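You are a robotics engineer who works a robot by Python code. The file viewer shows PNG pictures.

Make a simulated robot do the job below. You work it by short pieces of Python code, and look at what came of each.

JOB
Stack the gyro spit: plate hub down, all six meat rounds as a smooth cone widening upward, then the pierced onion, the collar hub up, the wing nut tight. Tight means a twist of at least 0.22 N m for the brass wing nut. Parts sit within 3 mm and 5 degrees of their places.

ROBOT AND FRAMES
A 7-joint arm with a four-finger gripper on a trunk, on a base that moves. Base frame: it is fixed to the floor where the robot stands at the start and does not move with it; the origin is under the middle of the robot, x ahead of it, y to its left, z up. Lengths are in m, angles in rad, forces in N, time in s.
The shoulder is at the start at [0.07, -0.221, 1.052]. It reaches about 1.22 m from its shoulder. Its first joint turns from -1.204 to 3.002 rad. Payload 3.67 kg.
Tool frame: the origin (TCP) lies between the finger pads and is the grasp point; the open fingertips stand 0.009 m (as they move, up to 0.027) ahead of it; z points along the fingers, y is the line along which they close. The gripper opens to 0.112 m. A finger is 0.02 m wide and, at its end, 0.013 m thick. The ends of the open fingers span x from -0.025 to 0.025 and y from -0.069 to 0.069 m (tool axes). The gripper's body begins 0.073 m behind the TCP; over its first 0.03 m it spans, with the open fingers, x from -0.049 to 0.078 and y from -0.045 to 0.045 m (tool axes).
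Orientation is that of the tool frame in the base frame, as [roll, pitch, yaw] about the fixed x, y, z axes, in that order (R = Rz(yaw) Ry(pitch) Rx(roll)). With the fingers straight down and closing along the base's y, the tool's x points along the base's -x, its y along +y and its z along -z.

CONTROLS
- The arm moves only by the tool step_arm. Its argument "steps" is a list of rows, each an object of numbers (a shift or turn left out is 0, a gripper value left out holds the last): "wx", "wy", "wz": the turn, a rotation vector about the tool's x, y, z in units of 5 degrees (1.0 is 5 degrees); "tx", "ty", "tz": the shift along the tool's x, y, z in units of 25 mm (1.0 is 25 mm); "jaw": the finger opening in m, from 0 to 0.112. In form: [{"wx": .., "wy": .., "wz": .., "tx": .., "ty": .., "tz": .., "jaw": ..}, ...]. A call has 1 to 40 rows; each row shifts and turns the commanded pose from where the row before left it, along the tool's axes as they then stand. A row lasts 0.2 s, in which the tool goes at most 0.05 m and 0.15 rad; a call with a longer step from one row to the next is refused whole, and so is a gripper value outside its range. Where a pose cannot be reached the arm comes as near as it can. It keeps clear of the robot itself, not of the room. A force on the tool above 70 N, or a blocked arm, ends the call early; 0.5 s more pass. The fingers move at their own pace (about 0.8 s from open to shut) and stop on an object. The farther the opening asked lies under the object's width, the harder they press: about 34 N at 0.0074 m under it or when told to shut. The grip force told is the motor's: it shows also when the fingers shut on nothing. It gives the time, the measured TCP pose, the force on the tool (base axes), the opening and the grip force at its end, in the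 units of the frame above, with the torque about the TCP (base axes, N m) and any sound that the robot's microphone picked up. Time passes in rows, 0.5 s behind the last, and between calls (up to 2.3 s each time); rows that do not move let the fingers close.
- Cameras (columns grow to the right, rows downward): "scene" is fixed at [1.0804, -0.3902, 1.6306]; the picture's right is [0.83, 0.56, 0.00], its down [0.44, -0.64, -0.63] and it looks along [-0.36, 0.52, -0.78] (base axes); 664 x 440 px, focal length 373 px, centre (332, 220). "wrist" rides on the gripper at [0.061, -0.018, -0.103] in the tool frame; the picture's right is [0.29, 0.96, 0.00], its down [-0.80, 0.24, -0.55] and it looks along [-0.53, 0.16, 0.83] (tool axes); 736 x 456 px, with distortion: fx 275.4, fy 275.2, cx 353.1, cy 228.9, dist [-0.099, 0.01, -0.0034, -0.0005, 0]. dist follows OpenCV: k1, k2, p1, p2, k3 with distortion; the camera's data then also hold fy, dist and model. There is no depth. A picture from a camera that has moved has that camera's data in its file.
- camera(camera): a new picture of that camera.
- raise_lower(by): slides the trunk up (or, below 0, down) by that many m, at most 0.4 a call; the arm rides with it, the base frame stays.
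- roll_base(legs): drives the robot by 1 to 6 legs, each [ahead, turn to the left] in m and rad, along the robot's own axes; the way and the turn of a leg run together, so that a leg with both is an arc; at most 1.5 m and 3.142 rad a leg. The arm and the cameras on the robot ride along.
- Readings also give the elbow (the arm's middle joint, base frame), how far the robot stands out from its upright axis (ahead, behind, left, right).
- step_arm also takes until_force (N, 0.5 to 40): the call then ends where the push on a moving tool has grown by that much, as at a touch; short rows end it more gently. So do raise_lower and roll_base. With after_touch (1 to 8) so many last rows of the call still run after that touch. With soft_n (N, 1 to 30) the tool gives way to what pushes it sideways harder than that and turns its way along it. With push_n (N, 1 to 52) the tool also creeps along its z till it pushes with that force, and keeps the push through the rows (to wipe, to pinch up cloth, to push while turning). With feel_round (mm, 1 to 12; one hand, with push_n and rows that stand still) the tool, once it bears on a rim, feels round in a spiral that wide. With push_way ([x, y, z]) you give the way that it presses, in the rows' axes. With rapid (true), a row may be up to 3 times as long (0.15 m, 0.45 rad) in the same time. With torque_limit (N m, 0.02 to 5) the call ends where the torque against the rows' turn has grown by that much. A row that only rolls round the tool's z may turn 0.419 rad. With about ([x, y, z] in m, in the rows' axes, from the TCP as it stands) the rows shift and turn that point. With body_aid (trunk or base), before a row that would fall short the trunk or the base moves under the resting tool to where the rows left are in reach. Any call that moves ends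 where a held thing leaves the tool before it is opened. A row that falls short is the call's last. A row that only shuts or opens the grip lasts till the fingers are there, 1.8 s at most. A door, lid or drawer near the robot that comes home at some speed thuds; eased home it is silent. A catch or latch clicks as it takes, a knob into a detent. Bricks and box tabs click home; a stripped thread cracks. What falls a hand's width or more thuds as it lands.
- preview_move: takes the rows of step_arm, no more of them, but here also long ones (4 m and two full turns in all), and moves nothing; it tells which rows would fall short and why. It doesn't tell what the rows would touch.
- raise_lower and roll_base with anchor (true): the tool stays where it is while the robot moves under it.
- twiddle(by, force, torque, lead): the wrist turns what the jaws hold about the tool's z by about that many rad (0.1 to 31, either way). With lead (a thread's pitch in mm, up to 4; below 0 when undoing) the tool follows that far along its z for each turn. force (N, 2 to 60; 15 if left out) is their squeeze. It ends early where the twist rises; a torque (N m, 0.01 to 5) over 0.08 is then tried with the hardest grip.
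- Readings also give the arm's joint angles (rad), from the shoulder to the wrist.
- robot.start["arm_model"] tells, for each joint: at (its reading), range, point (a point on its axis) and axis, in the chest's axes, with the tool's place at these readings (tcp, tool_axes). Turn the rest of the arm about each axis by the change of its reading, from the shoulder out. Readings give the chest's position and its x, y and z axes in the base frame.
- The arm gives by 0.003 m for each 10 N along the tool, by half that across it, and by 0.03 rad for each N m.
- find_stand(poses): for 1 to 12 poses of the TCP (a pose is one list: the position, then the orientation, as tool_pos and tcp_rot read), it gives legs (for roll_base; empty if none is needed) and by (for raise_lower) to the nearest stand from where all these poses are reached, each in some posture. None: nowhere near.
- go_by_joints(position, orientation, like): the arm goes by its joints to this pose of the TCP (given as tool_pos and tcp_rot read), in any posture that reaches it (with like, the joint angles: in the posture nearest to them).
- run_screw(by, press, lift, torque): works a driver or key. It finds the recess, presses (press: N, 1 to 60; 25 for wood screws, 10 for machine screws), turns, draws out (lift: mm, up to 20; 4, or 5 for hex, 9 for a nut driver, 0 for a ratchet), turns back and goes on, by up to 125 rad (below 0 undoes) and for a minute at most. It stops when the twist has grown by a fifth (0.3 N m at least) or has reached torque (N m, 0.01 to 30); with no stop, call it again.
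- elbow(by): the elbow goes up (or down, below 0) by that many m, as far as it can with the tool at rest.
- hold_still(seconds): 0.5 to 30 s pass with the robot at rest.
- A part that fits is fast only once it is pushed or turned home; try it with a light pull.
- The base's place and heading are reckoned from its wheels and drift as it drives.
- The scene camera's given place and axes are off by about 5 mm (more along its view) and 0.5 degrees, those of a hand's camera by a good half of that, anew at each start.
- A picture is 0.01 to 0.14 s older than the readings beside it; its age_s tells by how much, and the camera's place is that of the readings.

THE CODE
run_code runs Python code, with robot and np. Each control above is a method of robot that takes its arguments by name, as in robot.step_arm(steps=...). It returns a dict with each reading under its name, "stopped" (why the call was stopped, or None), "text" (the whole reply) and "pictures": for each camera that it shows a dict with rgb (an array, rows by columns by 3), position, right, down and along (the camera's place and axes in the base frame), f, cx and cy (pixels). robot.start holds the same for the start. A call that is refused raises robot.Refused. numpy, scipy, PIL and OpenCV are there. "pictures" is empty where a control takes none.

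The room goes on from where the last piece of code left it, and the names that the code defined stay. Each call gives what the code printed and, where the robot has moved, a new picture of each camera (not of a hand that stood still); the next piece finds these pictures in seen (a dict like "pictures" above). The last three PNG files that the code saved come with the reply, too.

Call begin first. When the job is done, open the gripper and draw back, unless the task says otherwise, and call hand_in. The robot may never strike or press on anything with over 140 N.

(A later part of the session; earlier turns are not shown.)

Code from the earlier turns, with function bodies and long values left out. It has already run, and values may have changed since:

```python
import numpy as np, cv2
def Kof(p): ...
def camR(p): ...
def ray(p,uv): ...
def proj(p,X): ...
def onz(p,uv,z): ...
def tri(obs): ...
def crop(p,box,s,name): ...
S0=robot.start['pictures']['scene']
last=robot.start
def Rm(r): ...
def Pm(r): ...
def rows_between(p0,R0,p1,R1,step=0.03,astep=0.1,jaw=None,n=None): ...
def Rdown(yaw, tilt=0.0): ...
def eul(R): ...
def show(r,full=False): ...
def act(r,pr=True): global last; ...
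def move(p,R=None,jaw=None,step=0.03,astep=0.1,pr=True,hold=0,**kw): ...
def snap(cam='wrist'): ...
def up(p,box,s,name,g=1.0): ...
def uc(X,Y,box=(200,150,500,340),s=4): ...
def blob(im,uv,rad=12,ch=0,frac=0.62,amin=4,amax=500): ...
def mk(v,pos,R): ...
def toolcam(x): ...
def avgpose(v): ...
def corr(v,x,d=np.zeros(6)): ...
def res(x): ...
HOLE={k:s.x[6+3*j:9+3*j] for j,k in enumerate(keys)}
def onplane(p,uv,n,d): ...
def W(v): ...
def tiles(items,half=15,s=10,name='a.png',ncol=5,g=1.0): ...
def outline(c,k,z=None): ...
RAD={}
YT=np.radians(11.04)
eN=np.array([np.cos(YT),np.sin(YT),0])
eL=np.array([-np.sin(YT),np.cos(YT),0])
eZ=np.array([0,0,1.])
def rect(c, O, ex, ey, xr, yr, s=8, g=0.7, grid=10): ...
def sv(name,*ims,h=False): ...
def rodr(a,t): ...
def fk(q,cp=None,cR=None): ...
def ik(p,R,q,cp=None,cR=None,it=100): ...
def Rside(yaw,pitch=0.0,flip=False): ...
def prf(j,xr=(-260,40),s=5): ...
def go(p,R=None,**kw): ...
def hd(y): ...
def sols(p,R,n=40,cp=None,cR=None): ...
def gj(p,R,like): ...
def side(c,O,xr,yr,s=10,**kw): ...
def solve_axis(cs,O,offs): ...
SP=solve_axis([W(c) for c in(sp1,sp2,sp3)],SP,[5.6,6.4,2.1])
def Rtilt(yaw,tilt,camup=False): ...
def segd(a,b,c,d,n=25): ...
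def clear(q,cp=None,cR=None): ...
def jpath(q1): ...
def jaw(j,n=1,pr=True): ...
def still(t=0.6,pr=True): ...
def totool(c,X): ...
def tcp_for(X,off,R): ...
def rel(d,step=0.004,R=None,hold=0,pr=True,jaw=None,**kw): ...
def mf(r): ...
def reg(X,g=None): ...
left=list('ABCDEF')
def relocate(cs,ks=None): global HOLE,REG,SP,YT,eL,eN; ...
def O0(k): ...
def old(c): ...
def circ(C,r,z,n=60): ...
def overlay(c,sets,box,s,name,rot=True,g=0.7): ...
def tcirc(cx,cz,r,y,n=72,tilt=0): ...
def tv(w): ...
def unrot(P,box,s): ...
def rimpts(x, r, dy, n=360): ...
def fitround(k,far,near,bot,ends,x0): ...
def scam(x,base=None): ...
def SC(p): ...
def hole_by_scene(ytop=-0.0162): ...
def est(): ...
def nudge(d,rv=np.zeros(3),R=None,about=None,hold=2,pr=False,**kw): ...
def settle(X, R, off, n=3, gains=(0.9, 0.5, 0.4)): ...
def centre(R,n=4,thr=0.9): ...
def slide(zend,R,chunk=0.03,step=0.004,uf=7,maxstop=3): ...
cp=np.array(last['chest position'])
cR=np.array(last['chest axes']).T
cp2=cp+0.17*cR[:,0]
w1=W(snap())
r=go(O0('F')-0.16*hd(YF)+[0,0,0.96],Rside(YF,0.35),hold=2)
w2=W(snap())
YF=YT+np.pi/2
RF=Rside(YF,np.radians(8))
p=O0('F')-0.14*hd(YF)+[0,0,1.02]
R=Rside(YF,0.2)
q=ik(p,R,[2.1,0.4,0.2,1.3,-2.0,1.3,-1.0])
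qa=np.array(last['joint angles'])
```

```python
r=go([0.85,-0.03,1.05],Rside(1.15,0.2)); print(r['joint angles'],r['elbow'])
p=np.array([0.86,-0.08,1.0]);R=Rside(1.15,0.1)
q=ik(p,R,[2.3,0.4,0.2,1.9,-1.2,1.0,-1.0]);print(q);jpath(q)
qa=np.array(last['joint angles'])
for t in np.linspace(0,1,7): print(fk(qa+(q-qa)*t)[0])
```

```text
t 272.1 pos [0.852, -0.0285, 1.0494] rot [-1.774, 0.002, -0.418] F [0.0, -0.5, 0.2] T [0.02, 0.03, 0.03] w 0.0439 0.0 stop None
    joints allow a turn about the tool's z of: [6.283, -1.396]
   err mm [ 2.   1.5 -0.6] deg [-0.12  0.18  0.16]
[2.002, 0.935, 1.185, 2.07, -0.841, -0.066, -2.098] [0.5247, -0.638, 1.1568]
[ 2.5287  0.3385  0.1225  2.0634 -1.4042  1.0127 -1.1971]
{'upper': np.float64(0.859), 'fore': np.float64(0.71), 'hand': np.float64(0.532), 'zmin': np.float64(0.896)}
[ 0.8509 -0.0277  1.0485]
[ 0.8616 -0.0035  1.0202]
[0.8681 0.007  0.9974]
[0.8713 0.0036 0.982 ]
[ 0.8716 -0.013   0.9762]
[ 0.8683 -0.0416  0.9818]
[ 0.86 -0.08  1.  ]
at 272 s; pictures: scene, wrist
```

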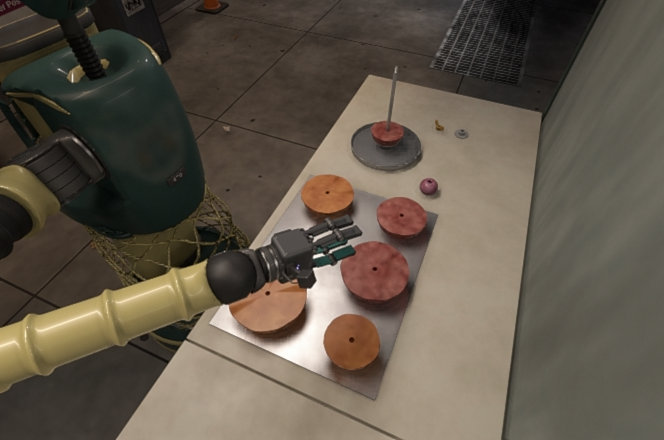

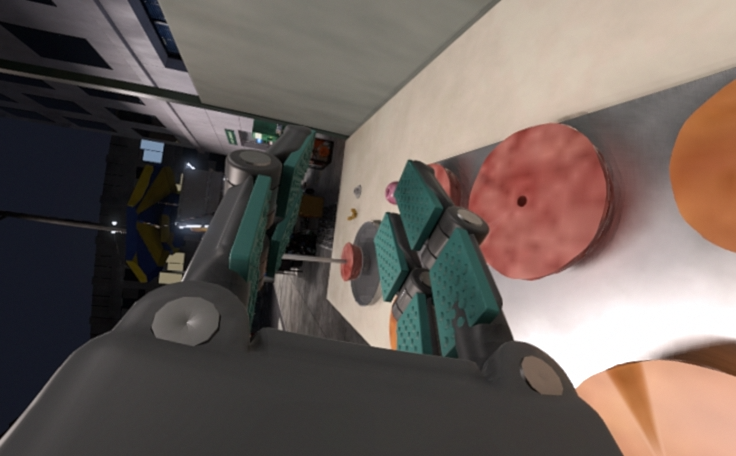

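```python
r=gj(p,R,q); print(r['joint angles'],r['elbow'])
r=go(O0('F')-0.14*hd(YF)+[0,0,0.92],RF); print(r['joint angles'],r['elbow'])
r=go(O0('F')-0.115*hd(YF)+[0,0,0.84],RF,step=0.015,hold=2); print(r['joint angles'],r['elbow'])
```

```text
like [ 2.53  0.34  0.12  2.06 -1.4   1.01 -1.2 ]
t 275.7 pos [0.8595, -0.0797, 1.0004] rot [-1.668, 0.002, -0.419] F [-0.4, 0.2, -0.2] T [0.03, 0.02, 0.0] w 0.0439 0.1 stop None
[2.529, 0.335, 0.12, 2.065, -1.403, 1.018, -1.196] [0.513, -0.409, 1.408]
t 277.7 pos [0.962, -0.232, 0.9185] rot [-1.71, 0.003, 0.195] F [0.9, 0.9, 0.4] T [0.0, 0.01, -0.01] w 0.0439 0.0 stop None
    joints allow a turn about the tool's z of: [3.84, -2.618]
   err mm [ 1.7  0.9 -1.5] deg [-0.01  0.17  0.02]
[2.121, 0.358, 0.016, 1.312, -2.126, 1.651, -0.798] [0.6392, -0.417, 1.2576]
t 279.7 pos [0.9549, -0.2104, 0.8393] rot [-1.71, 0.003, 0.195] F [1.0, 0.5, -0.1] T [0.03, 0.01, -0.03] w 0.0439 0.0 stop None
    mean force: [0.09, 0.36, -0.13]
    joints allow a turn about the tool's z of: [4.014, -2.443]
   err mm [-0.6 -2.  -0.7] deg [-0.01  0.17  0.02]
[2.018, 0.335, 0.033, 1.312, -2.105, 1.611, -0.887] [0.6576, -0.4046, 1.2157]
at 280 s; pictures: scene, wrist
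```

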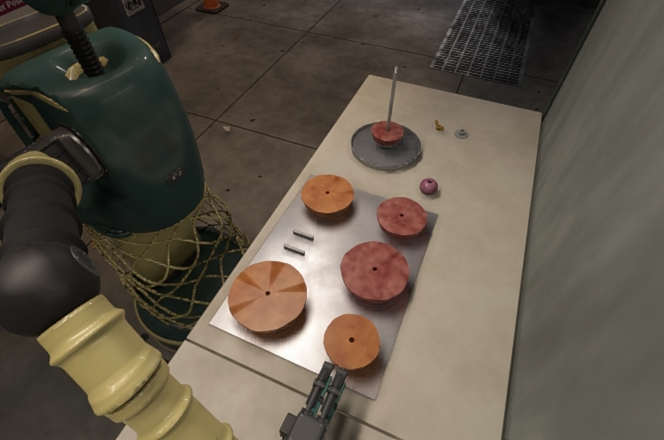

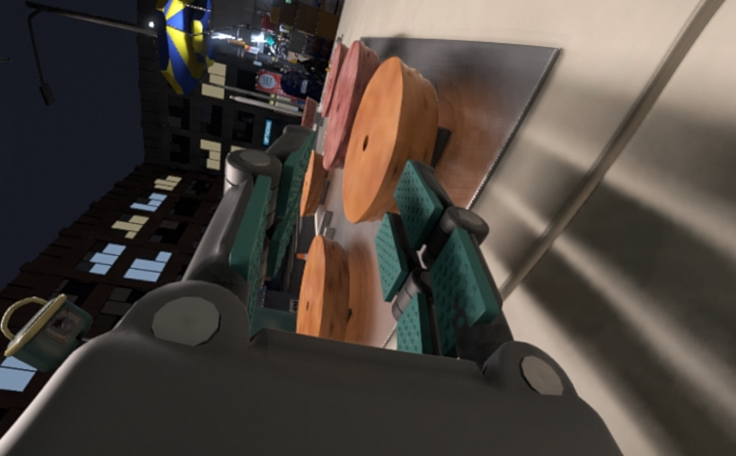

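```python
def ovl(c,k,box=(270,10,470,310),s=4,name=None):
    return overlay(c,[(circ(HOLE[k],RAD[k],0.8108),(0,255,0)),(circ(HOLE[k],RAD[k]-0.008,0.7808),(0,255,255)),(np.r_[HOLE[k][:2],0.8108],(255,0,0))],box,s,name)
p,Rt,c=est(); a=ovl(c,'F')
print('tray corner',(onz(c,(556,48),0.763)-O0('F'))@np.array([eN,eL]).T)
def approach(k,Y,R):
    h=hd(Y); X=O0(k)-(RAD[k]+0.032)*h
    r=go(X+[0,0,0.815],R,step=0.01,pr=False); settle(X+[0,0,0.809],R,np.zeros(3),n=2)
    r=rel([0,0,-0.013],R=R,step=0.001,until_force=2.5); print('touch',Pm(r)[2],mf(r))
    r=rel([0,0,0.0013],R=R,hold=3); print(mf(r))
approach('F',YF,RF)
p,Rt,c=est(); print((p-O0('F'))@np.array([eN,eL,eZ]).T); sv('a.png',a,ovl(c,'F'))
```

```text
tray corner [ 0.0903 -0.0872]
settle err mm [-0.1 -0.9  0.5] deg [0.12 0.13 0.11]
t 285.0 pos [0.9512, -0.1884, 0.8011] rot [-1.708, 0.002, 0.196] F [0.1, 0.3, 1.5] T [0.07, 0.0, 0.01] w 0.0436 0.0 stop stopped in row 10: the force on the tool changed by as much as was asked; the commanded pose now lies on the row's line, as far along as the tool got
    joints allow a turn about the tool's z of: [4.014, -2.443]
    stopped in row 10: the force on the tool changed by as much as was asked; the commanded pose now lies on the row's line, as far along as the tool got
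touch 0.8011 [0.1 0.3 1.5]
t 286.5 pos [0.949, -0.1898, 0.8025] rot [-1.71, 0.002, 0.194] F [-0.6, -0.9, -0.4] T [-0.01, -0.02, -0.01] w 0.044 0.1 stop None
    mean force: [0.24, -0.02, -0.04]
    joints allow a turn about the tool's z of: [4.014, -2.443]
[ 0.24 -0.02 -0.04]
[-0.0019 -0.0958  0.8017]
at 287 s; pictures: scene, wrist, a.png
```

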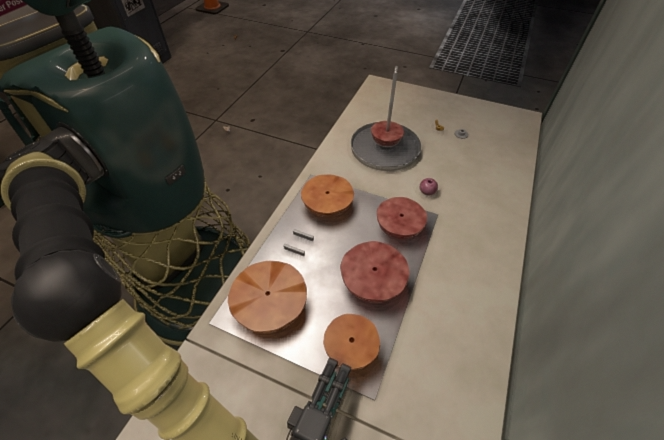

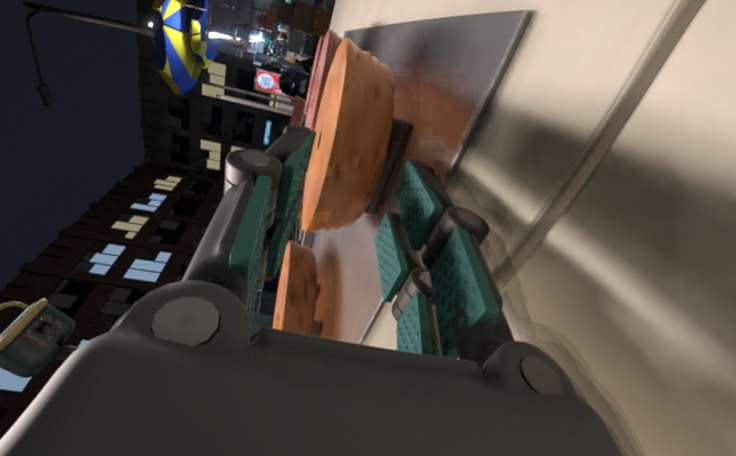

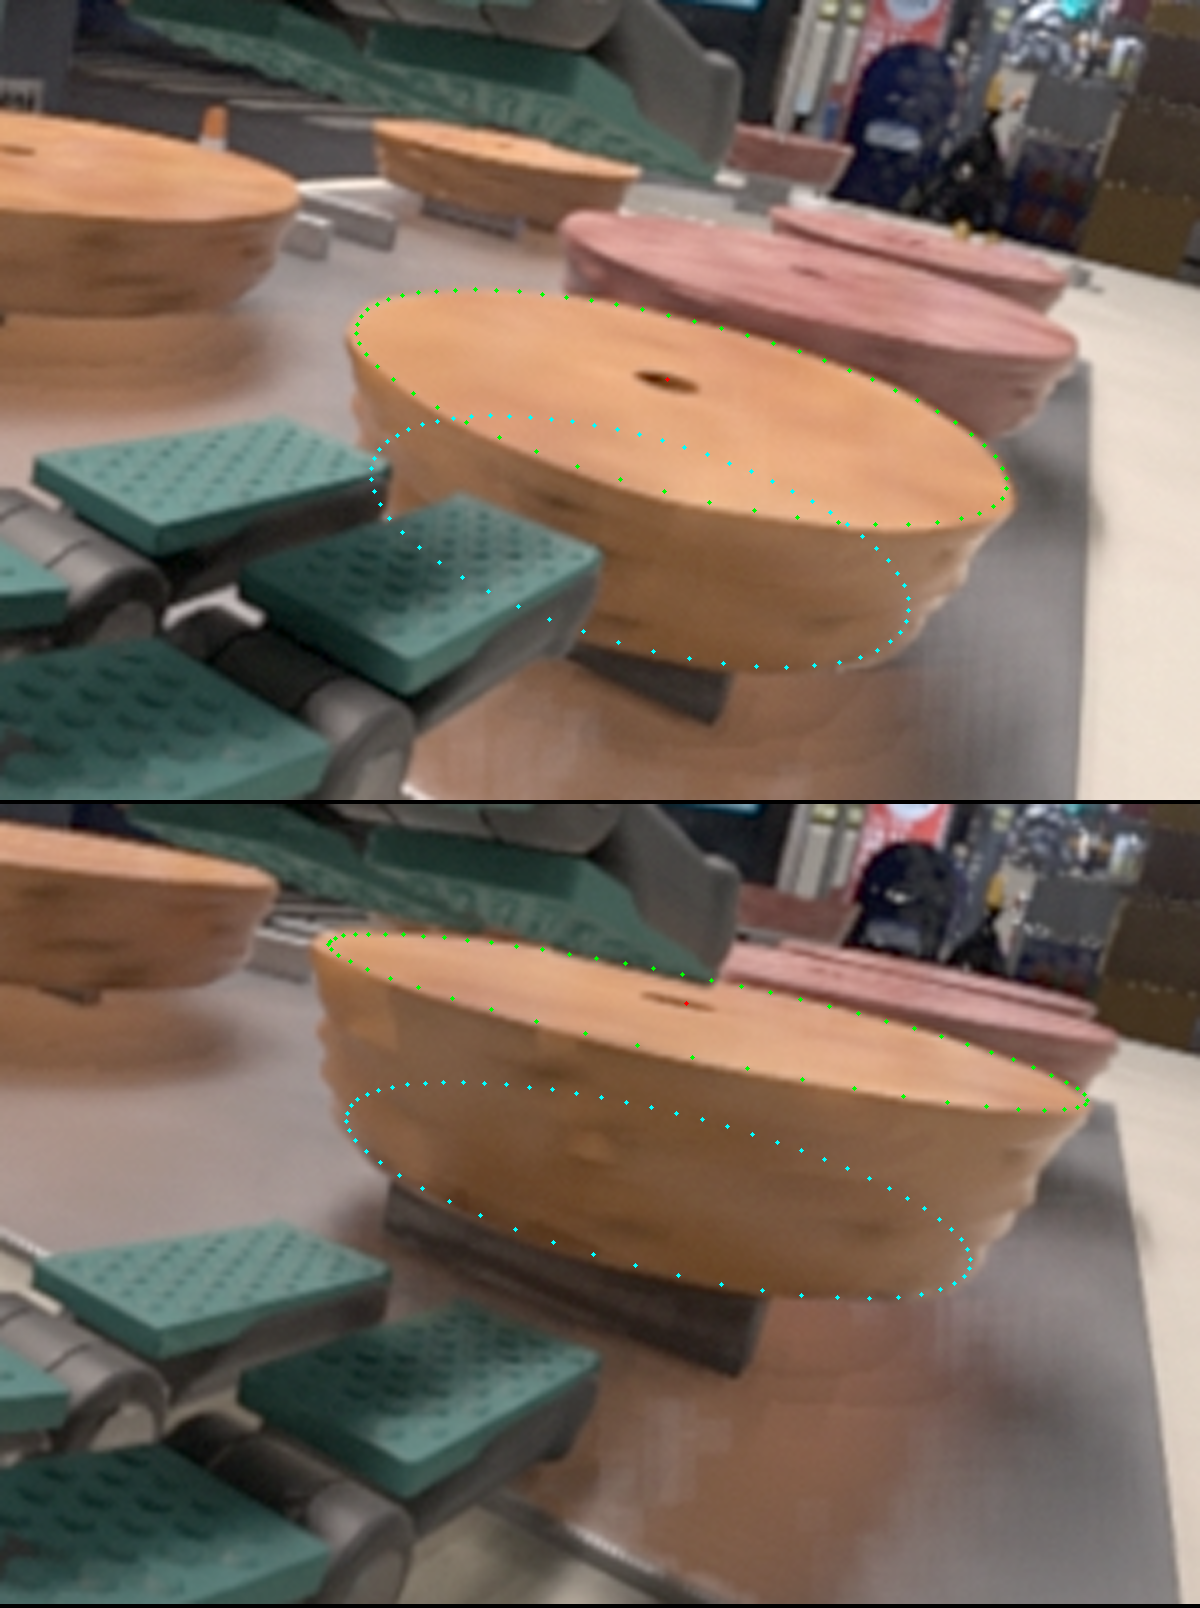

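```python
r=rel(0.036*hd(YF)+[0,0,0.0003],R=RF,step=0.003,until_force=3,hold=3)
p,Rt,c=est(); print((p-O0('F'))@np.array([eN,eL,eZ]).T, 'hole in tool',Rt.T@(np.r_[HOLE['F'][:2],0.796]-p)); ovl(c,'F',s=5,name='a.png');
```

```text
t 289.9 pos [0.9444, -0.1536, 0.8026] rot [-1.708, 0.001, 0.198] F [-0.4, -1.0, 0.3] T [-0.02, 0.02, 0.03] w 0.044 0.2 stop None
    mean force: [0.25, -0.74, -0.52]
    joints allow a turn about the tool's z of: [4.014, -2.443]
[-0.0004 -0.0597  0.8035] hole in tool [ 0.0006 -0.0008  0.0601]
at 290 s; pictures: scene, wrist, a.png
```

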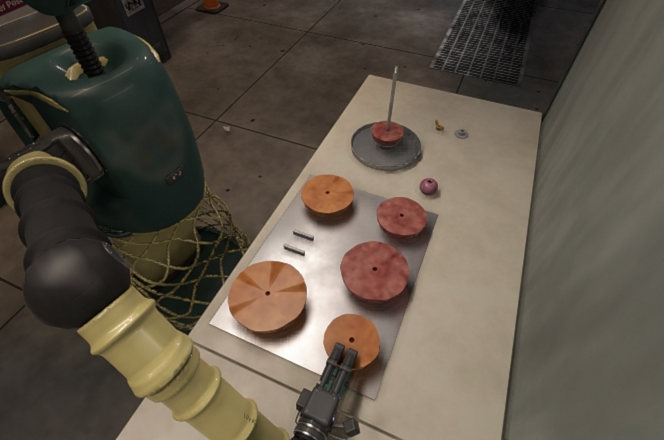

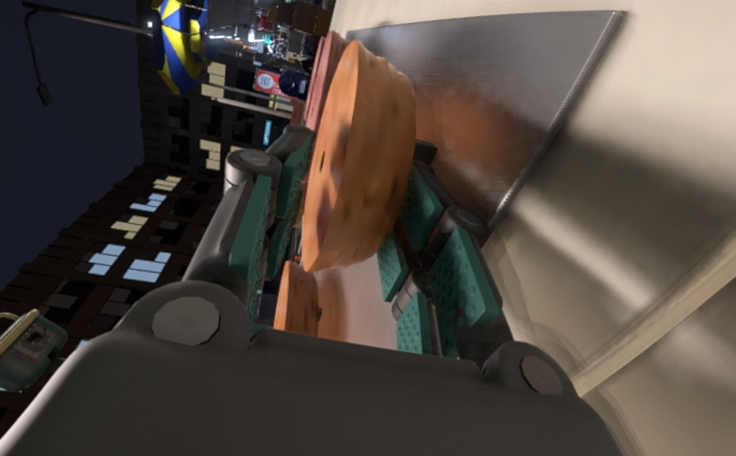

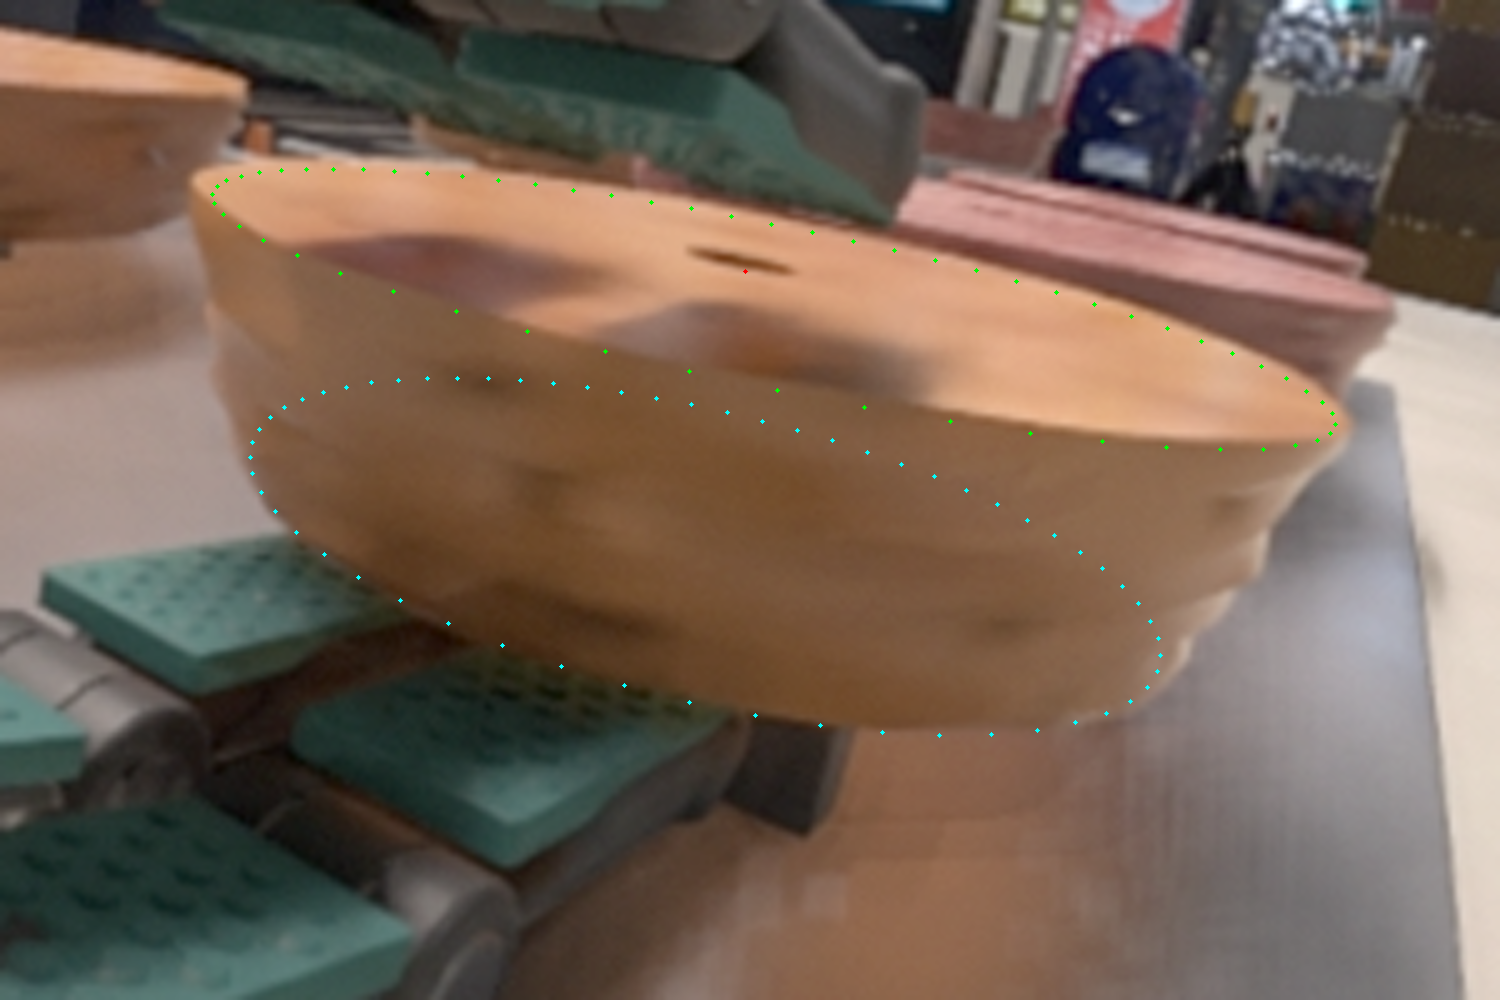

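```python
r=rel(0.002*hd(YF),R=RF,step=0.001,until_force=3,hold=2)
p,Rt,c=est(); pre_h=Rt.T@(np.r_[HOLE['F'][:2],0.796]-p); print(pre_h)
r=jaw(0.036); r=rel([0,0,0.003],R=RF,step=0.002); r=jaw(0.018,3)
r=rel([0,0,0.03],R=RF,step=0.003,hold=3); print(mf(r))
r=go(Pm(last)+[0,0,0.08],Rside(YF,0.03),step=0.012,astep=0.02,hold=3); w=snap()
box=(280,20,440,300)
x0=np.array([pre_h[0],-0.0012,pre_h[2],0.027,0])
overlay(tv(w),[(rimpts(x0,RAD['F'],-0.015,72),(0,255,0)),(rimpts(x0,RAD['F']-0.008,0.015,72),(0,255,255))],box,5,'a.png');
```

```text
t 291.0 pos [0.9444, -0.1535, 0.8026] rot [-1.71, 0.001, 0.198] F [0.3, -0.7, -0.2] T [0.0, -0.05, 0.05] w 0.044 0.1 stop stopped in row 3: the force on the tool changed by as much as was asked; the commanded pose now lies on the row's line, as far along as the tool got
    joints allow a turn about the tool's z of: [4.014, -2.443]
    stopped in row 3: the force on the tool changed by as much as was asked; the commanded pose now lies on the row's line, as far along as the tool got
[ 0.0005 -0.0009  0.06  ]
t 291.5 pos [0.9441, -0.1539, 0.8026] rot [-1.713, 0.002, 0.199] F [0.3, -3.0, -2.4] T [-0.08, -0.03, 0.07] w 0.0362 1.6 stop None
    mean force: [0.65, -2.03, -1.7]
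    joints allow a turn about the tool's z of: [4.014, -2.443]
t 292.3 pos [0.9437, -0.1542, 0.8053] rot [-1.713, 0.002, 0.199] F [0.7, 0.6, -3.3] T [0.0, -0.03, 0.02] w 0.0362 1.3 stop None
    joints allow a turn about the tool's z of: [4.014, -2.443]
t 293.3 pos [0.9433, -0.1542, 0.8057] rot [-1.711, 0.001, 0.199] F [1.1, -2.9, 0.5] T [0.0, -0.04, -0.03] w 0.0308 34.3 stop None
    mean force: [1.51, -2.41, -0.93]
    joints allow a turn about the tool's z of: [4.014, -2.443]
t 296.0 pos [0.9453, -0.1526, 0.8358] rot [-1.711, 0.004, 0.199] F [0.0, 0.7, -2.5] T [-0.16, -0.05, 0.02] w 0.0301 33.6 stop None
    mean force: [-0.05, -0.06, -3.56]
    joints allow a turn about the tool's z of: [4.014, -2.443]
[-0.05 -0.06 -3.56]
t 298.1 pos [0.9421, -0.1521, 0.9143] rot [-1.599, -0.003, 0.196] F [0.0, 0.2, -3.9] T [-0.16, -0.02, -0.02] w 0.0301 33.9 stop None
    mean force: [0.12, 0.28, -3.05]
    joints allow a turn about the tool's z of: [3.84, -2.618]
   err mm [-3.2  0.5 -1.5] deg [ 0.13 -0.15  0.08]
at 298 s; pictures: scene, wrist, a.png
```

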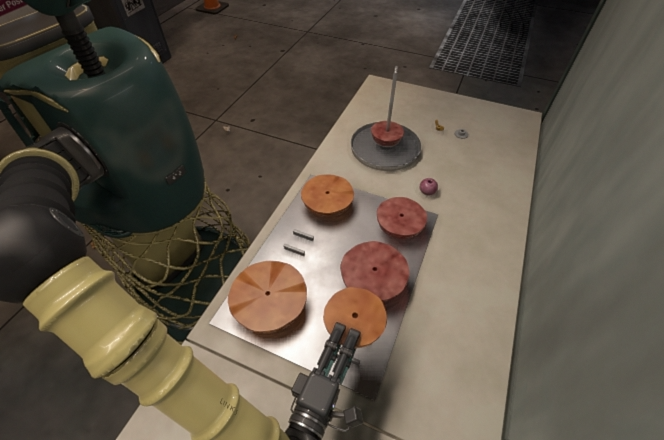

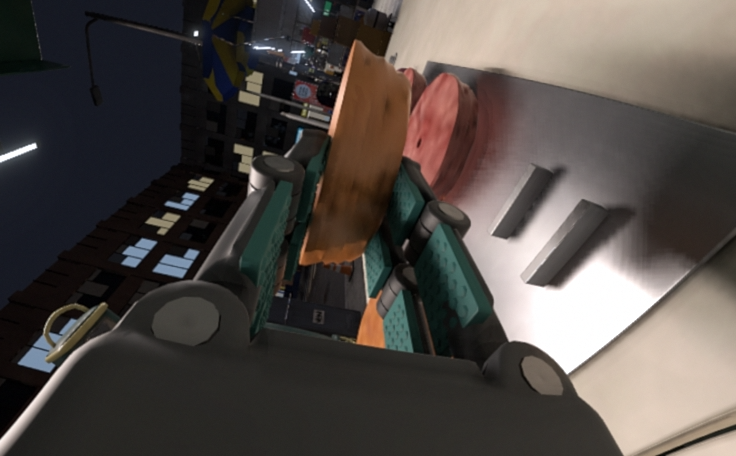

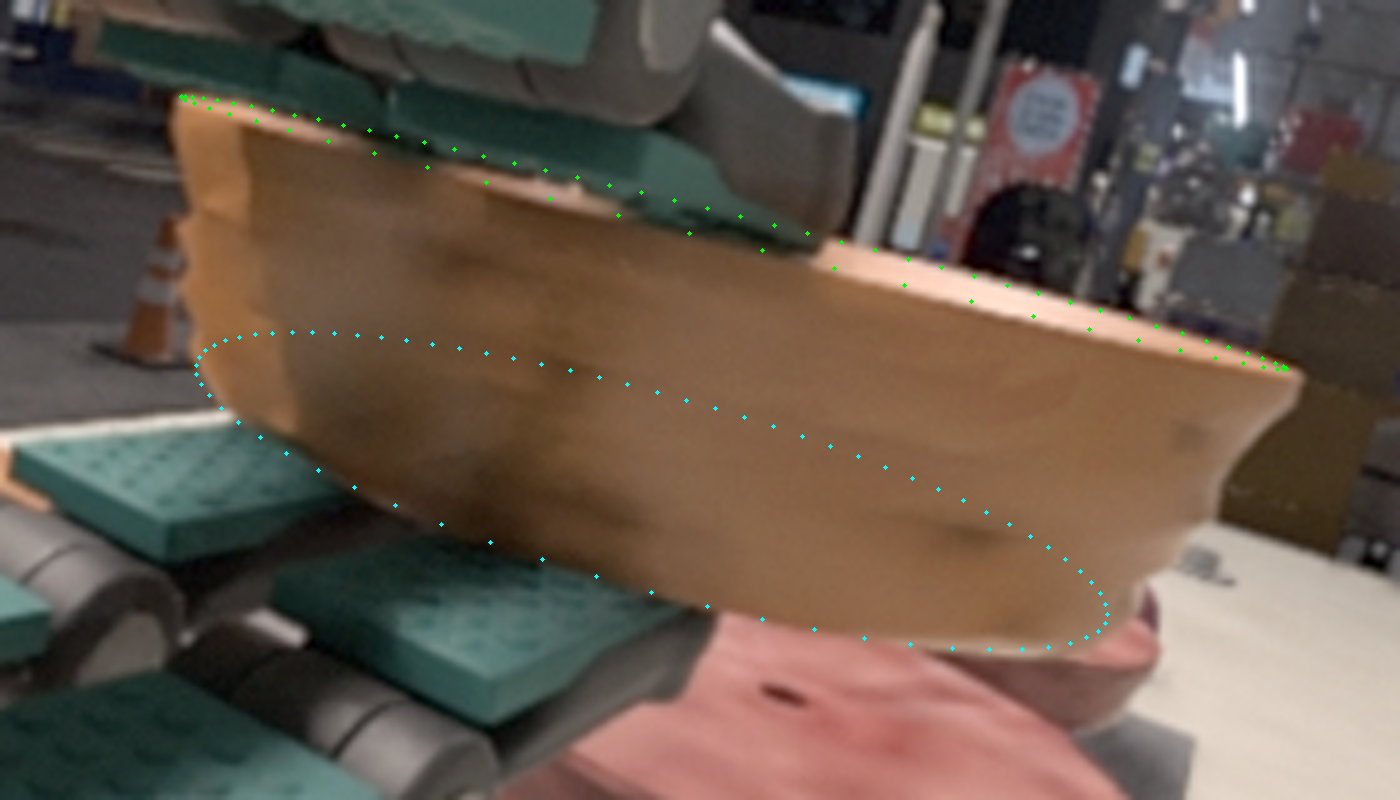

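```python
def scene_hole(x):
    sc_,Rt,pt=hole_by_scene(); X0=pt+Rt@(x[:3]+[0,-0.015,0]); b=blob(sc_['rgb'],proj(sc_,X0),rad=8,frac=0.72)
    if b is None: print('no hole');return None
    X=onplane(sc_,b[0],Rt[:,1],Rt[:,1]@X0); o=Rt.T@(X-pt); print('hole in tool',o); return o
x0[1]=-0.0007
scene_hole(x0)
left.remove('F')
r=go([0.85,-0.02,0.98],Rside(1.3,0.03),step=0.02,astep=0.05,hold=3); print(r['joint angles']); scene_hole(x0)
YS=1.05; RS=Rside(YS,0.027)
r=go([0.68,0.25,1.02],RS,step=0.02,astep=0.05,hold=3); print(r['joint angles']); scene_hole(x0)
```

```text
hole in tool [ 0.0008 -0.0157  0.0616]
t 301.0 pos [0.8526, -0.0218, 0.9812] rot [-1.603, 0.001, -0.279] F [-0.1, 0.9, -3.3] T [-0.15, 0.05, -0.02] w 0.0301 34.3 stop None
    mean force: [0.61, 0.19, -3.53]
    joints allow a turn about the tool's z of: [4.189, -1.745]
   err mm [ 2.6 -1.8  1.2] deg [-0.11  0.09 -0.47]
[2.405, 0.274, 0.188, 2.007, -1.438, 1.129, -1.225]
hole in tool [-0.0006 -0.0157  0.0616]
t 305.0 pos [0.6786, 0.2491, 1.0202] rot [-1.596, 0.001, -0.513] F [-0.4, -0.1, -4.0] T [-0.18, 0.12, -0.02] w 0.0301 33.9 stop None
    mean force: [0.03, -0.03, -3.5]
    joints allow a turn about the tool's z of: [6.283, -0.175]
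   err mm [-1.4 -0.9  0.2] deg [ 0.12 -0.    0.45]
[2.534, -0.127, 0.672, 2.267, -0.389, 1.152, -1.71]
hole in tool [-0.0002 -0.0157  0.0632]
at 305 s; pictures: scene, wrist
```

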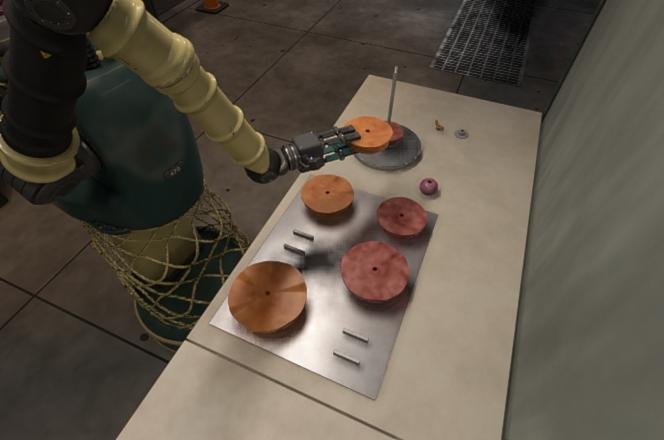

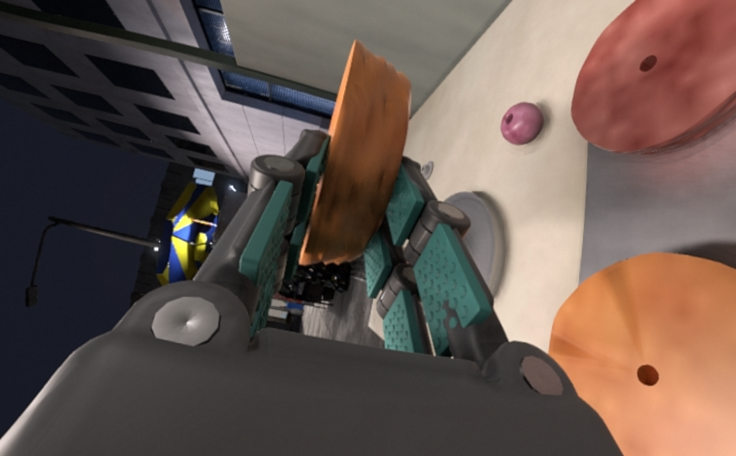

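```python
def rod_off(c,z0,z1,show_=None):
    zs=np.arange(z0,z1,0.002); uv=proj(c,np.c_[np.full(len(zs),SP[0]),np.full(len(zs),SP[1]),zs])
    im=side(c,SP,(-16,16),(z0*1000,z1*1000),s=10,grid=0,g=1.0).astype(float)
    g=np.linalg.norm(np.gradient(cv2.GaussianBlur(im,(0,0),3),axis=1),axis=2); g=np.median(g,axis=0)
    best=max(((np.sqrt(g[i]*g[i+wd]),i,wd) for wd in range(114,128) for i in range(30,170)))
    off=(best[1]+best[2]/2)/10-16
    if show_ is not None: show_.append(side(c,SP,(-16,16),(z0*1000,z1*1000),s=6))
    return off
def find_rod(z0,z1,offs=((0.13,0.06),(0.10,0.0),(0.12,-0.07)),z=1.125):
    global SP
    vs=[];ims=[]
    for a,b in offs:
        r=go(SP-a*hd(YS)+b*hd(YS+np.pi/2)+[0,0,z],RS,step=0.02,hold=3,pr=False); vs.append(W(snap()))
    o=[rod_off(c,z0,z1,ims) for c in vs]; print(o); sv('a.png',*ims,h=True)
    S=solve_axis(vs,SP,o); print('rod',S,'shift',(S-SP)*1000); return S,vs
r=go([0.62,0.33,1.125],RS,step=0.02)
S,vs=find_rod(0.87,0.93); print(last['joint angles'])
```

```text
t 307.1 pos [0.6206, 0.3313, 1.1249] rot [-1.598, -0.005, -0.517] F [-0.6, 0.0, -3.8] T [-0.14, 0.1, 0.05] w 0.0301 34.0 stop None
    joints allow a turn about the tool's z of: [5.236, -0.524]
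   err mm [ 0.6  1.3 -0.1] deg [-0.15 -0.24  0.22]
[1.25, -1.1500000000000004, -0.8499999999999996]
resid mm [-0.377   0.8069 -0.4619]
rod [0.6402 0.5718 0.    ] shift [-1.2255 -3.7874  0.    ]
[2.327, -0.087, 1.171, 1.984, 0.065, 0.878, -2.321]
at 313 s; pictures: scene, wrist, a.png
```

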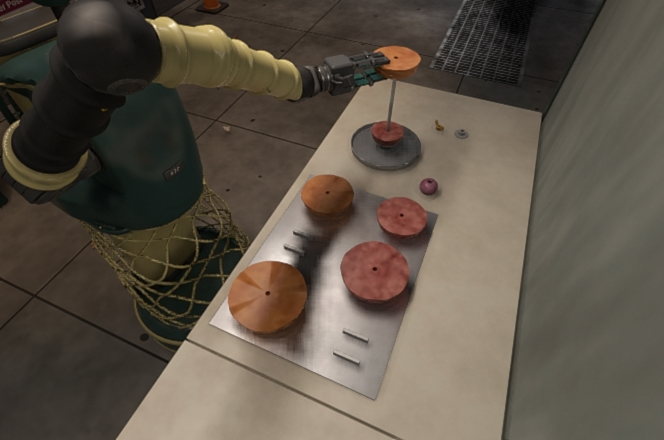

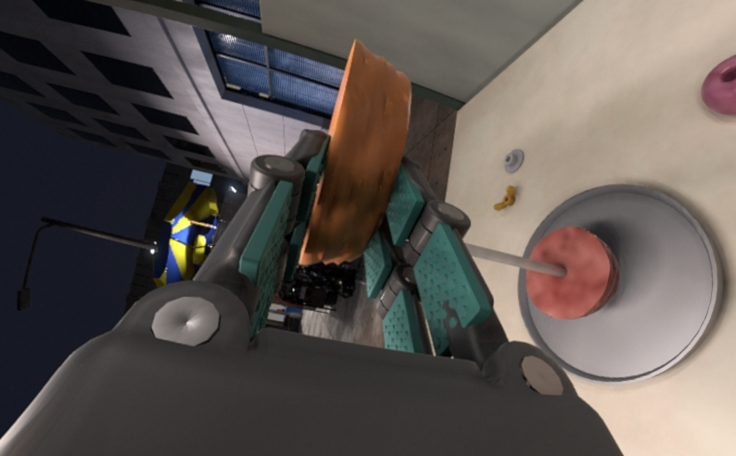

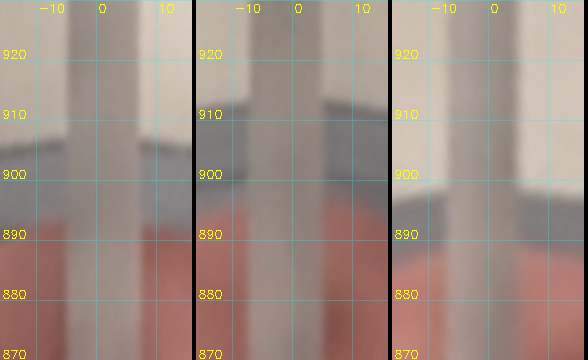

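```python
def topview(vs,z,R_,rng_=70,s=4):
    ims=[]
    for c in vs:
        im=rect(c,SP+[0,0,z],-hd(YS+np.pi/2),hd(YS),(-rng_,rng_),(-rng_,rng_),s=s,grid=0)
        for rr in(0.0065,R_): cv2.circle(im,(rng_*s,rng_*s),int(round(rr*1000*s)),(0,255,0),1)
        ims.append(im)
    return ims
sv('a.png',*topview(vs,0.8378,RAD['C'],62,4),h=True)
sv('b.png',*topview(vs,0.8378,RAD['C'],15,16),h=True)
```

```text
at 313 s; pictures: a.png, b.png
```

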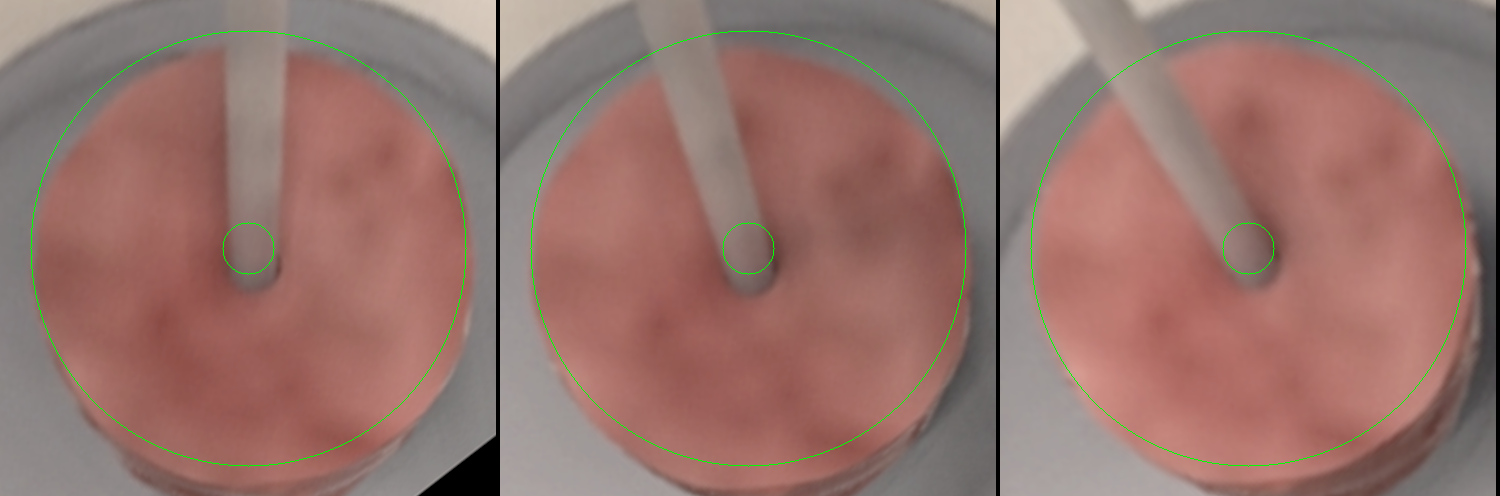

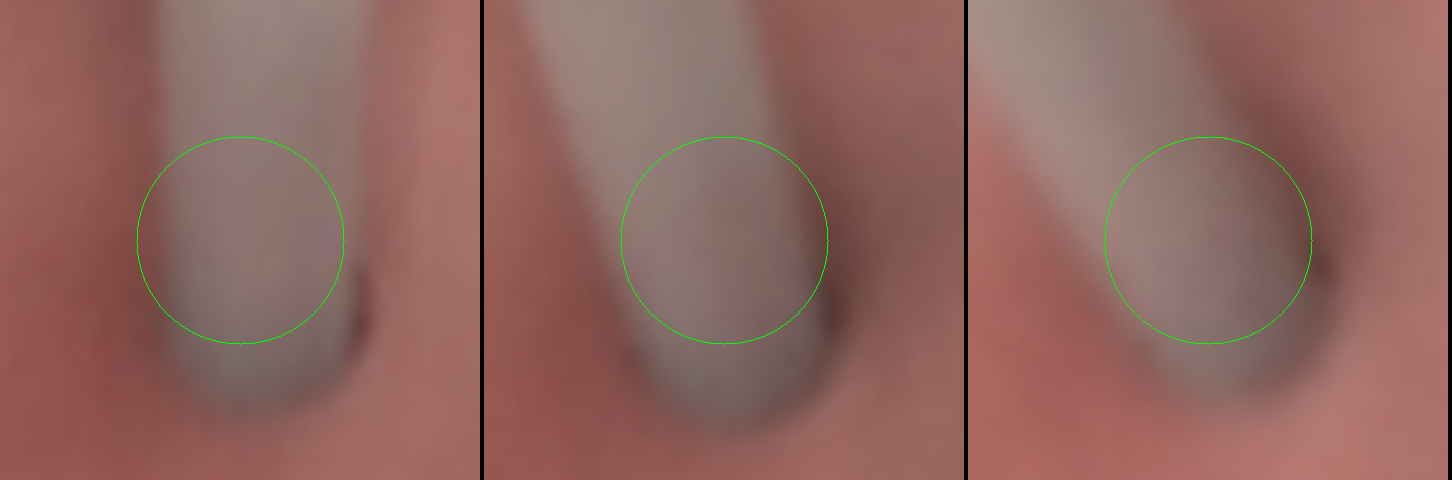

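```python
SP=SP-0.0042*hd(YS)-0.0009*hd(YS+np.pi/2); print(SP)
hb=np.array([0.0,0.0143,0.0621])
def enter(hb):
    r=go(tcp_for(SP+[0,0,1.082],hb,RS),RS,step=0.015)
    settle(SP+[0,0,1.072],RS,hb)
    r=rel([0,0,-0.02],R=RS,step=0.002,until_force=3,hold=3); print(mf(r)); return not r['stopped']
if enter(hb):
    ok=slide(1.01,RS,chunk=0.012,step=0.002,uf=6)
    if ok: ok=slide(0.88,RS,chunk=0.035,uf=7)
print(last['joint angles'],last['elbow'])
```

```text
[0.6402 0.5715 0.    ]
t 315.0 pos [0.6099, 0.5191, 1.0998] rot [-1.599, 0.007, -0.525] F [-0.1, -0.9, -4.0] T [-0.23, 0.11, -0.01] w 0.0301 33.9 stop None
    joints allow a turn about the tool's z of: [3.142, 0.0]
   err mm [0.4 1.1 1.8] deg [ 0.14  0.38 -0.24]
settle err mm [-0.5  0.3 -0.2] deg [ 0.06 -0.16  0.26]
t 320.4 pos [0.6086, 0.5204, 1.0676] rot [-1.595, -0.003, -0.516] F [-0.7, -0.6, -3.7] T [-0.19, 0.12, -0.01] w 0.0301 33.9 stop None
    mean force: [0.16, -0.08, -3.86]
    joints allow a turn about the tool's z of: [3.142, 0.0]
[ 0.16 -0.08 -3.86]
[0.6095, 0.5203, 1.0576] [-1.595, -0.003, -0.516] F [ 0.22  0.26 -3.59] T [-0.22, 0.1, -0.01] 0.0301 
[0.6095, 0.5197, 1.0435] [-1.595, -0.003, -0.516] F [-0.24  0.18 -3.29] T [-0.2, 0.1, -0.01] 0.0301 
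[0.6096, 0.5193, 1.0326] [-1.595, -0.003, -0.516] F [-0.25  0.14 -3.54] T [-0.22, 0.11, 0.04] 0.0301 
[0.6096, 0.5199, 1.0213] [-1.6, 0.0, -0.519] F [-0.37  1.55 -3.16] T [-0.09, 0.07, 0.09] 0.0301 
[0.6096, 0.5196, 1.0098] [-1.6, -0.002, -0.523] F [-0.92 -0.33 -3.84] T [-0.21, 0.1, 0.01] 0.0301 
[0.6089, 0.5196, 0.9741] [-1.6, -0.002, -0.523] F [ 0.22 -0.11 -3.38] T [-0.19, 0.1, 0.01] 0.0301 
[0.6086, 0.5198, 0.9393] [-1.6, -0.002, -0.523] F [ 0.76  0.67 -3.43] T [-0.13, 0.12, 0.02] 0.0301 
[0.6105, 0.5191, 0.905] [-1.6, -0.002, -0.523] F [-0.06  0.19 -3.6 ] T [-0.14, 0.13, 0.02] 0.0301 
[0.6101, 0.5199, 0.8789] [-1.602, -0.002, -0.522] F [-0.52 -0.01 -3.7 ] T [-0.16, 0.1, 0.05] 0.0301 
[1.841, -0.328, 1.066, 1.799, -0.169, 1.108, -2.45] [0.6538, -0.0355, 1.1634]
at 348 s; pictures: scene, wrist
```

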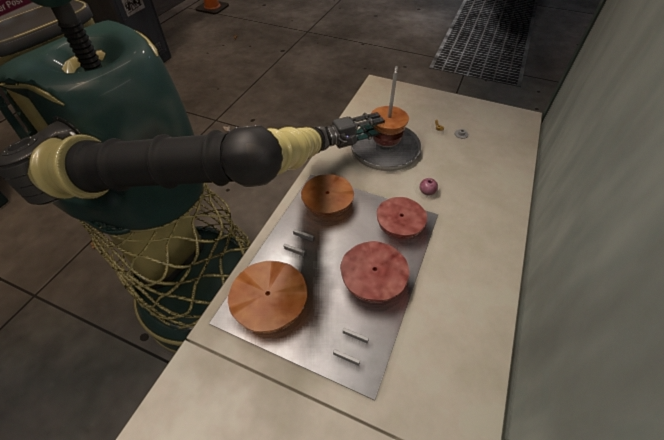

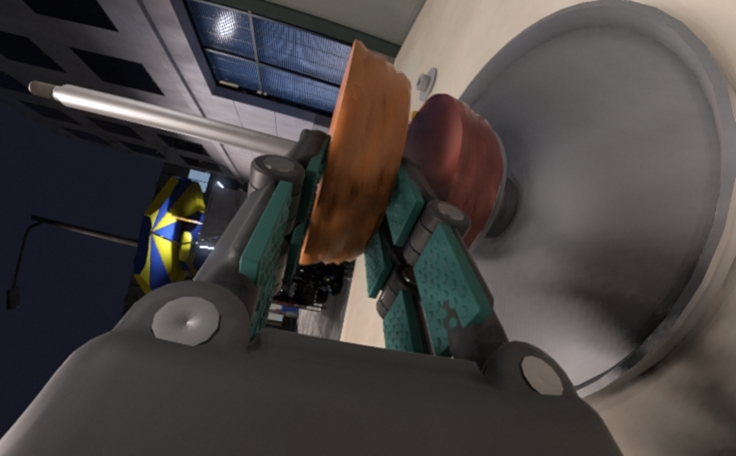

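```python
def release(zexp,out=0.035):
    r=rel([0,0,-(Pm(last)[2]-zexp+0.006)],R=RS,step=0.0015,until_force=4); print('touch z',Pm(r)[2],'expected',zexp)
    if abs(Pm(r)[2]-zexp)>0.004: print('unexpected'); return False
    r=rel([0,0,0.005],R=RS,hold=2,pr=False)
    r=jaw(0.037,2)
    r=rel(-out*hd(YS),R=RS,step=0.003,until_force=15,hold=2)
    if r['stopped']: return False
    r=rel(-0.06*hd(YS)+[0,0,0.02],R=RS,step=0.015,hold=2,jaw=0.06); w=snap()
    sv('a.png',side(W(w),SP,(-120,120),(zexp*1000-90,zexp*1000+40),s=6)); return True
release(0.8664)
```

```text
t 348.6 pos [0.6095, 0.5203, 0.8769] rot [-1.602, -0.002, -0.522] F [-1.0, 0.6, -4.0] T [-0.18, 0.14, 0.06] w 0.0301 33.7 stop stopped in row 3: the force on the tool changed by as much as was asked; the commanded pose now lies on the row's line, as far along as the tool got
    joints allow a turn about the tool's z of: [3.142, -0.698]
    stopped in row 3: the force on the tool changed by as much as was asked; the commanded pose now lies on the row's line, as far along as the tool got
touch z 0.8769 expected 0.8664
unexpected
at 349 s; pictures: scene, wrist
```

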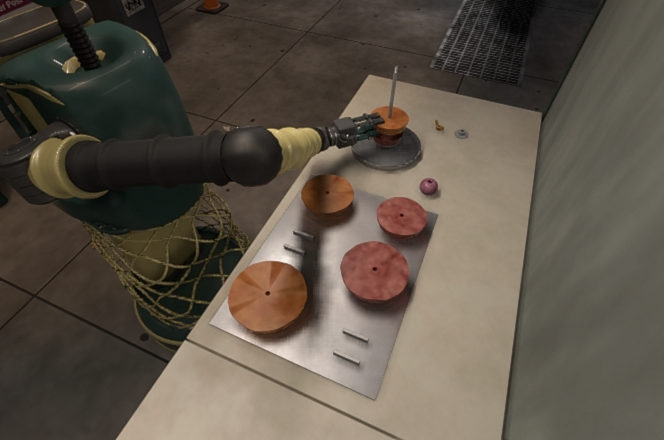

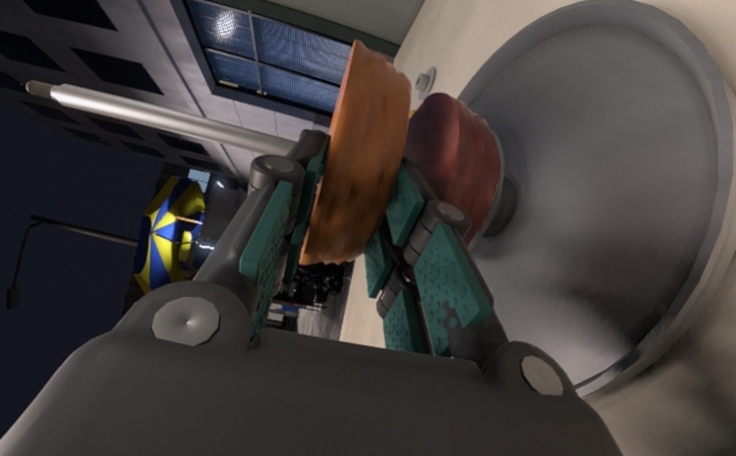

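```python
def release(zexp,out=0.035):
    for i in range(3):
        centre(RS)
        r=rel([0,0,-(Pm(last)[2]-zexp+0.006)],R=RS,step=0.0015,until_force=6,pr=False); print('touch z',Pm(r)[2],'expected',zexp,r['force'],bool(r['stopped']))
        if Pm(r)[2]-zexp<0.003: break
    if abs(Pm(r)[2]-zexp)>0.004: print('unexpected'); return False
    r=rel([0,0,0.005],R=RS,hold=2,pr=False)
    r=jaw(0.037,2)
    r=rel(-out*hd(YS),R=RS,step=0.003,until_force=15,hold=2)
    if r['stopped']: return False
    r=rel(-0.06*hd(YS)+[0,0,0.02],R=RS,step=0.015,hold=2,jaw=0.06); w=snap()
    sv('a.png',side(W(w),SP,(-120,120),(zexp*1000-90,zexp*1000+40),s=6)); return True
release(0.8664)
```

```text
touch z 0.8698 expected 0.8664 [0.4, 0.3, -2.0] True
touch z 0.8697 expected 0.8664 [-0.3, 1.4, -2.5] True
touch z 0.8698 expected 0.8664 [0.0, 0.7, -1.6] True
t 357.8 pos [0.6082, 0.5205, 0.8711] rot [-1.61, -0.001, -0.523] F [-1.2, -1.4, -9.1] T [-0.23, 0.17, 0.02] w 0.0384 4.4 stop None
    mean force: [-0.04, -0.59, -6.4]
    joints allow a turn about the tool's z of: [3.142, -0.698]
t 359.4 pos [0.6034, 0.5099, 0.8722] rot [-1.61, 0.0, -0.524] F [-2.0, -3.4, -7.5] T [-0.2, 0.17, -0.01] w 0.0379 3.3 stop stopped in row 5: the force on the tool changed by as much as was asked; the commanded pose now lies on the row's line, as far along as the tool got
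    joints allow a turn about the tool's z of: [3.142, -0.698]
    stopped in row 5: the force on the tool changed by as much as was asked; the commanded pose now lies on the row's line, as far along as the tool got
at 359 s; pictures: scene, wrist
```

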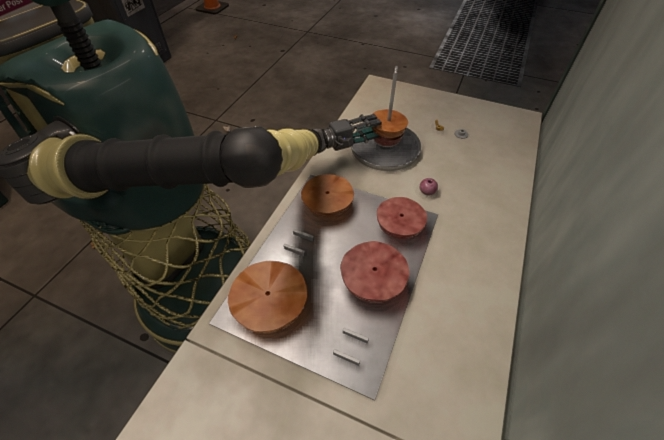

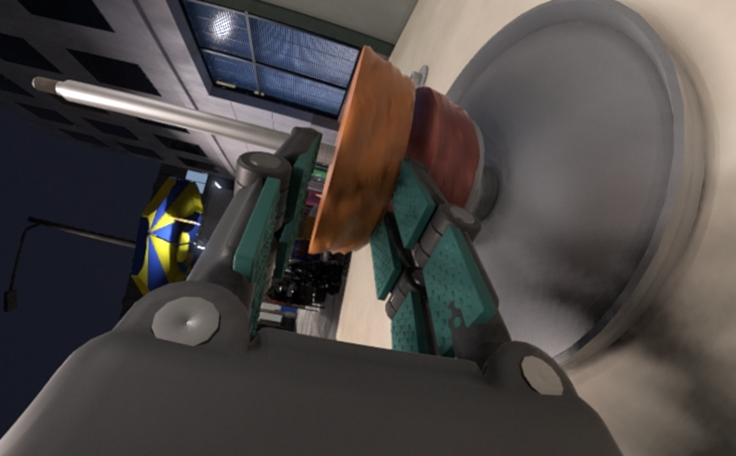

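```python
s1=snap('scene')
def cmp_scene(s1,box,s=6,name='a.png'):
    x0,y0,x1,y1=box
    a=S0['rgb'][y0:y1,x0:x1];b=s1['rgb'][y0:y1,x0:x1]; d=np.clip(128+3*(b.astype(int)-a),0,255).astype(np.uint8)
    sv(name,*[cv2.resize(i,None,fx=s,fy=s,interpolation=cv2.INTER_CUBIC) for i in(a,b,d)],h=True)
cmp_scene(s1,(345,58,430,178))
still(1.0); print(mf(last))
for i in range(4):
    r=rel([0,0,-0.0006],R=RS,hold=4,pr=False); print(Pm(r),mf(r),r['torque'],r['width'],r['grasp_force'])
    if mf(r)[2]>-3: break
```

```text
still F [-1.3, -5.3, -7.0] T [-0.21, 0.16, -0.04] pos [0.6032, 0.51, 0.8723] w 0.0379
[-1.68 -4.3  -7.29]
[0.6032 0.5101 0.8724] [-1.75 -4.19 -7.11] [-0.21, 0.21, -0.05] 0.0379 3.7
[0.604  0.5091 0.8721] [-1.21 -3.55 -5.42] [-0.18, 0.13, -0.04] 0.0372 3.0
[0.604  0.5091 0.8721] [-1.82 -3.48 -5.3 ] [-0.15, 0.13, -0.06] 0.0372 2.3
[0.6044 0.5095 0.8706] [-0.93 -1.43 -2.26] [-0.04, 0.06, -0.05] 0.0373 1.3
at 365 s; pictures: scene, wrist, a.png
```

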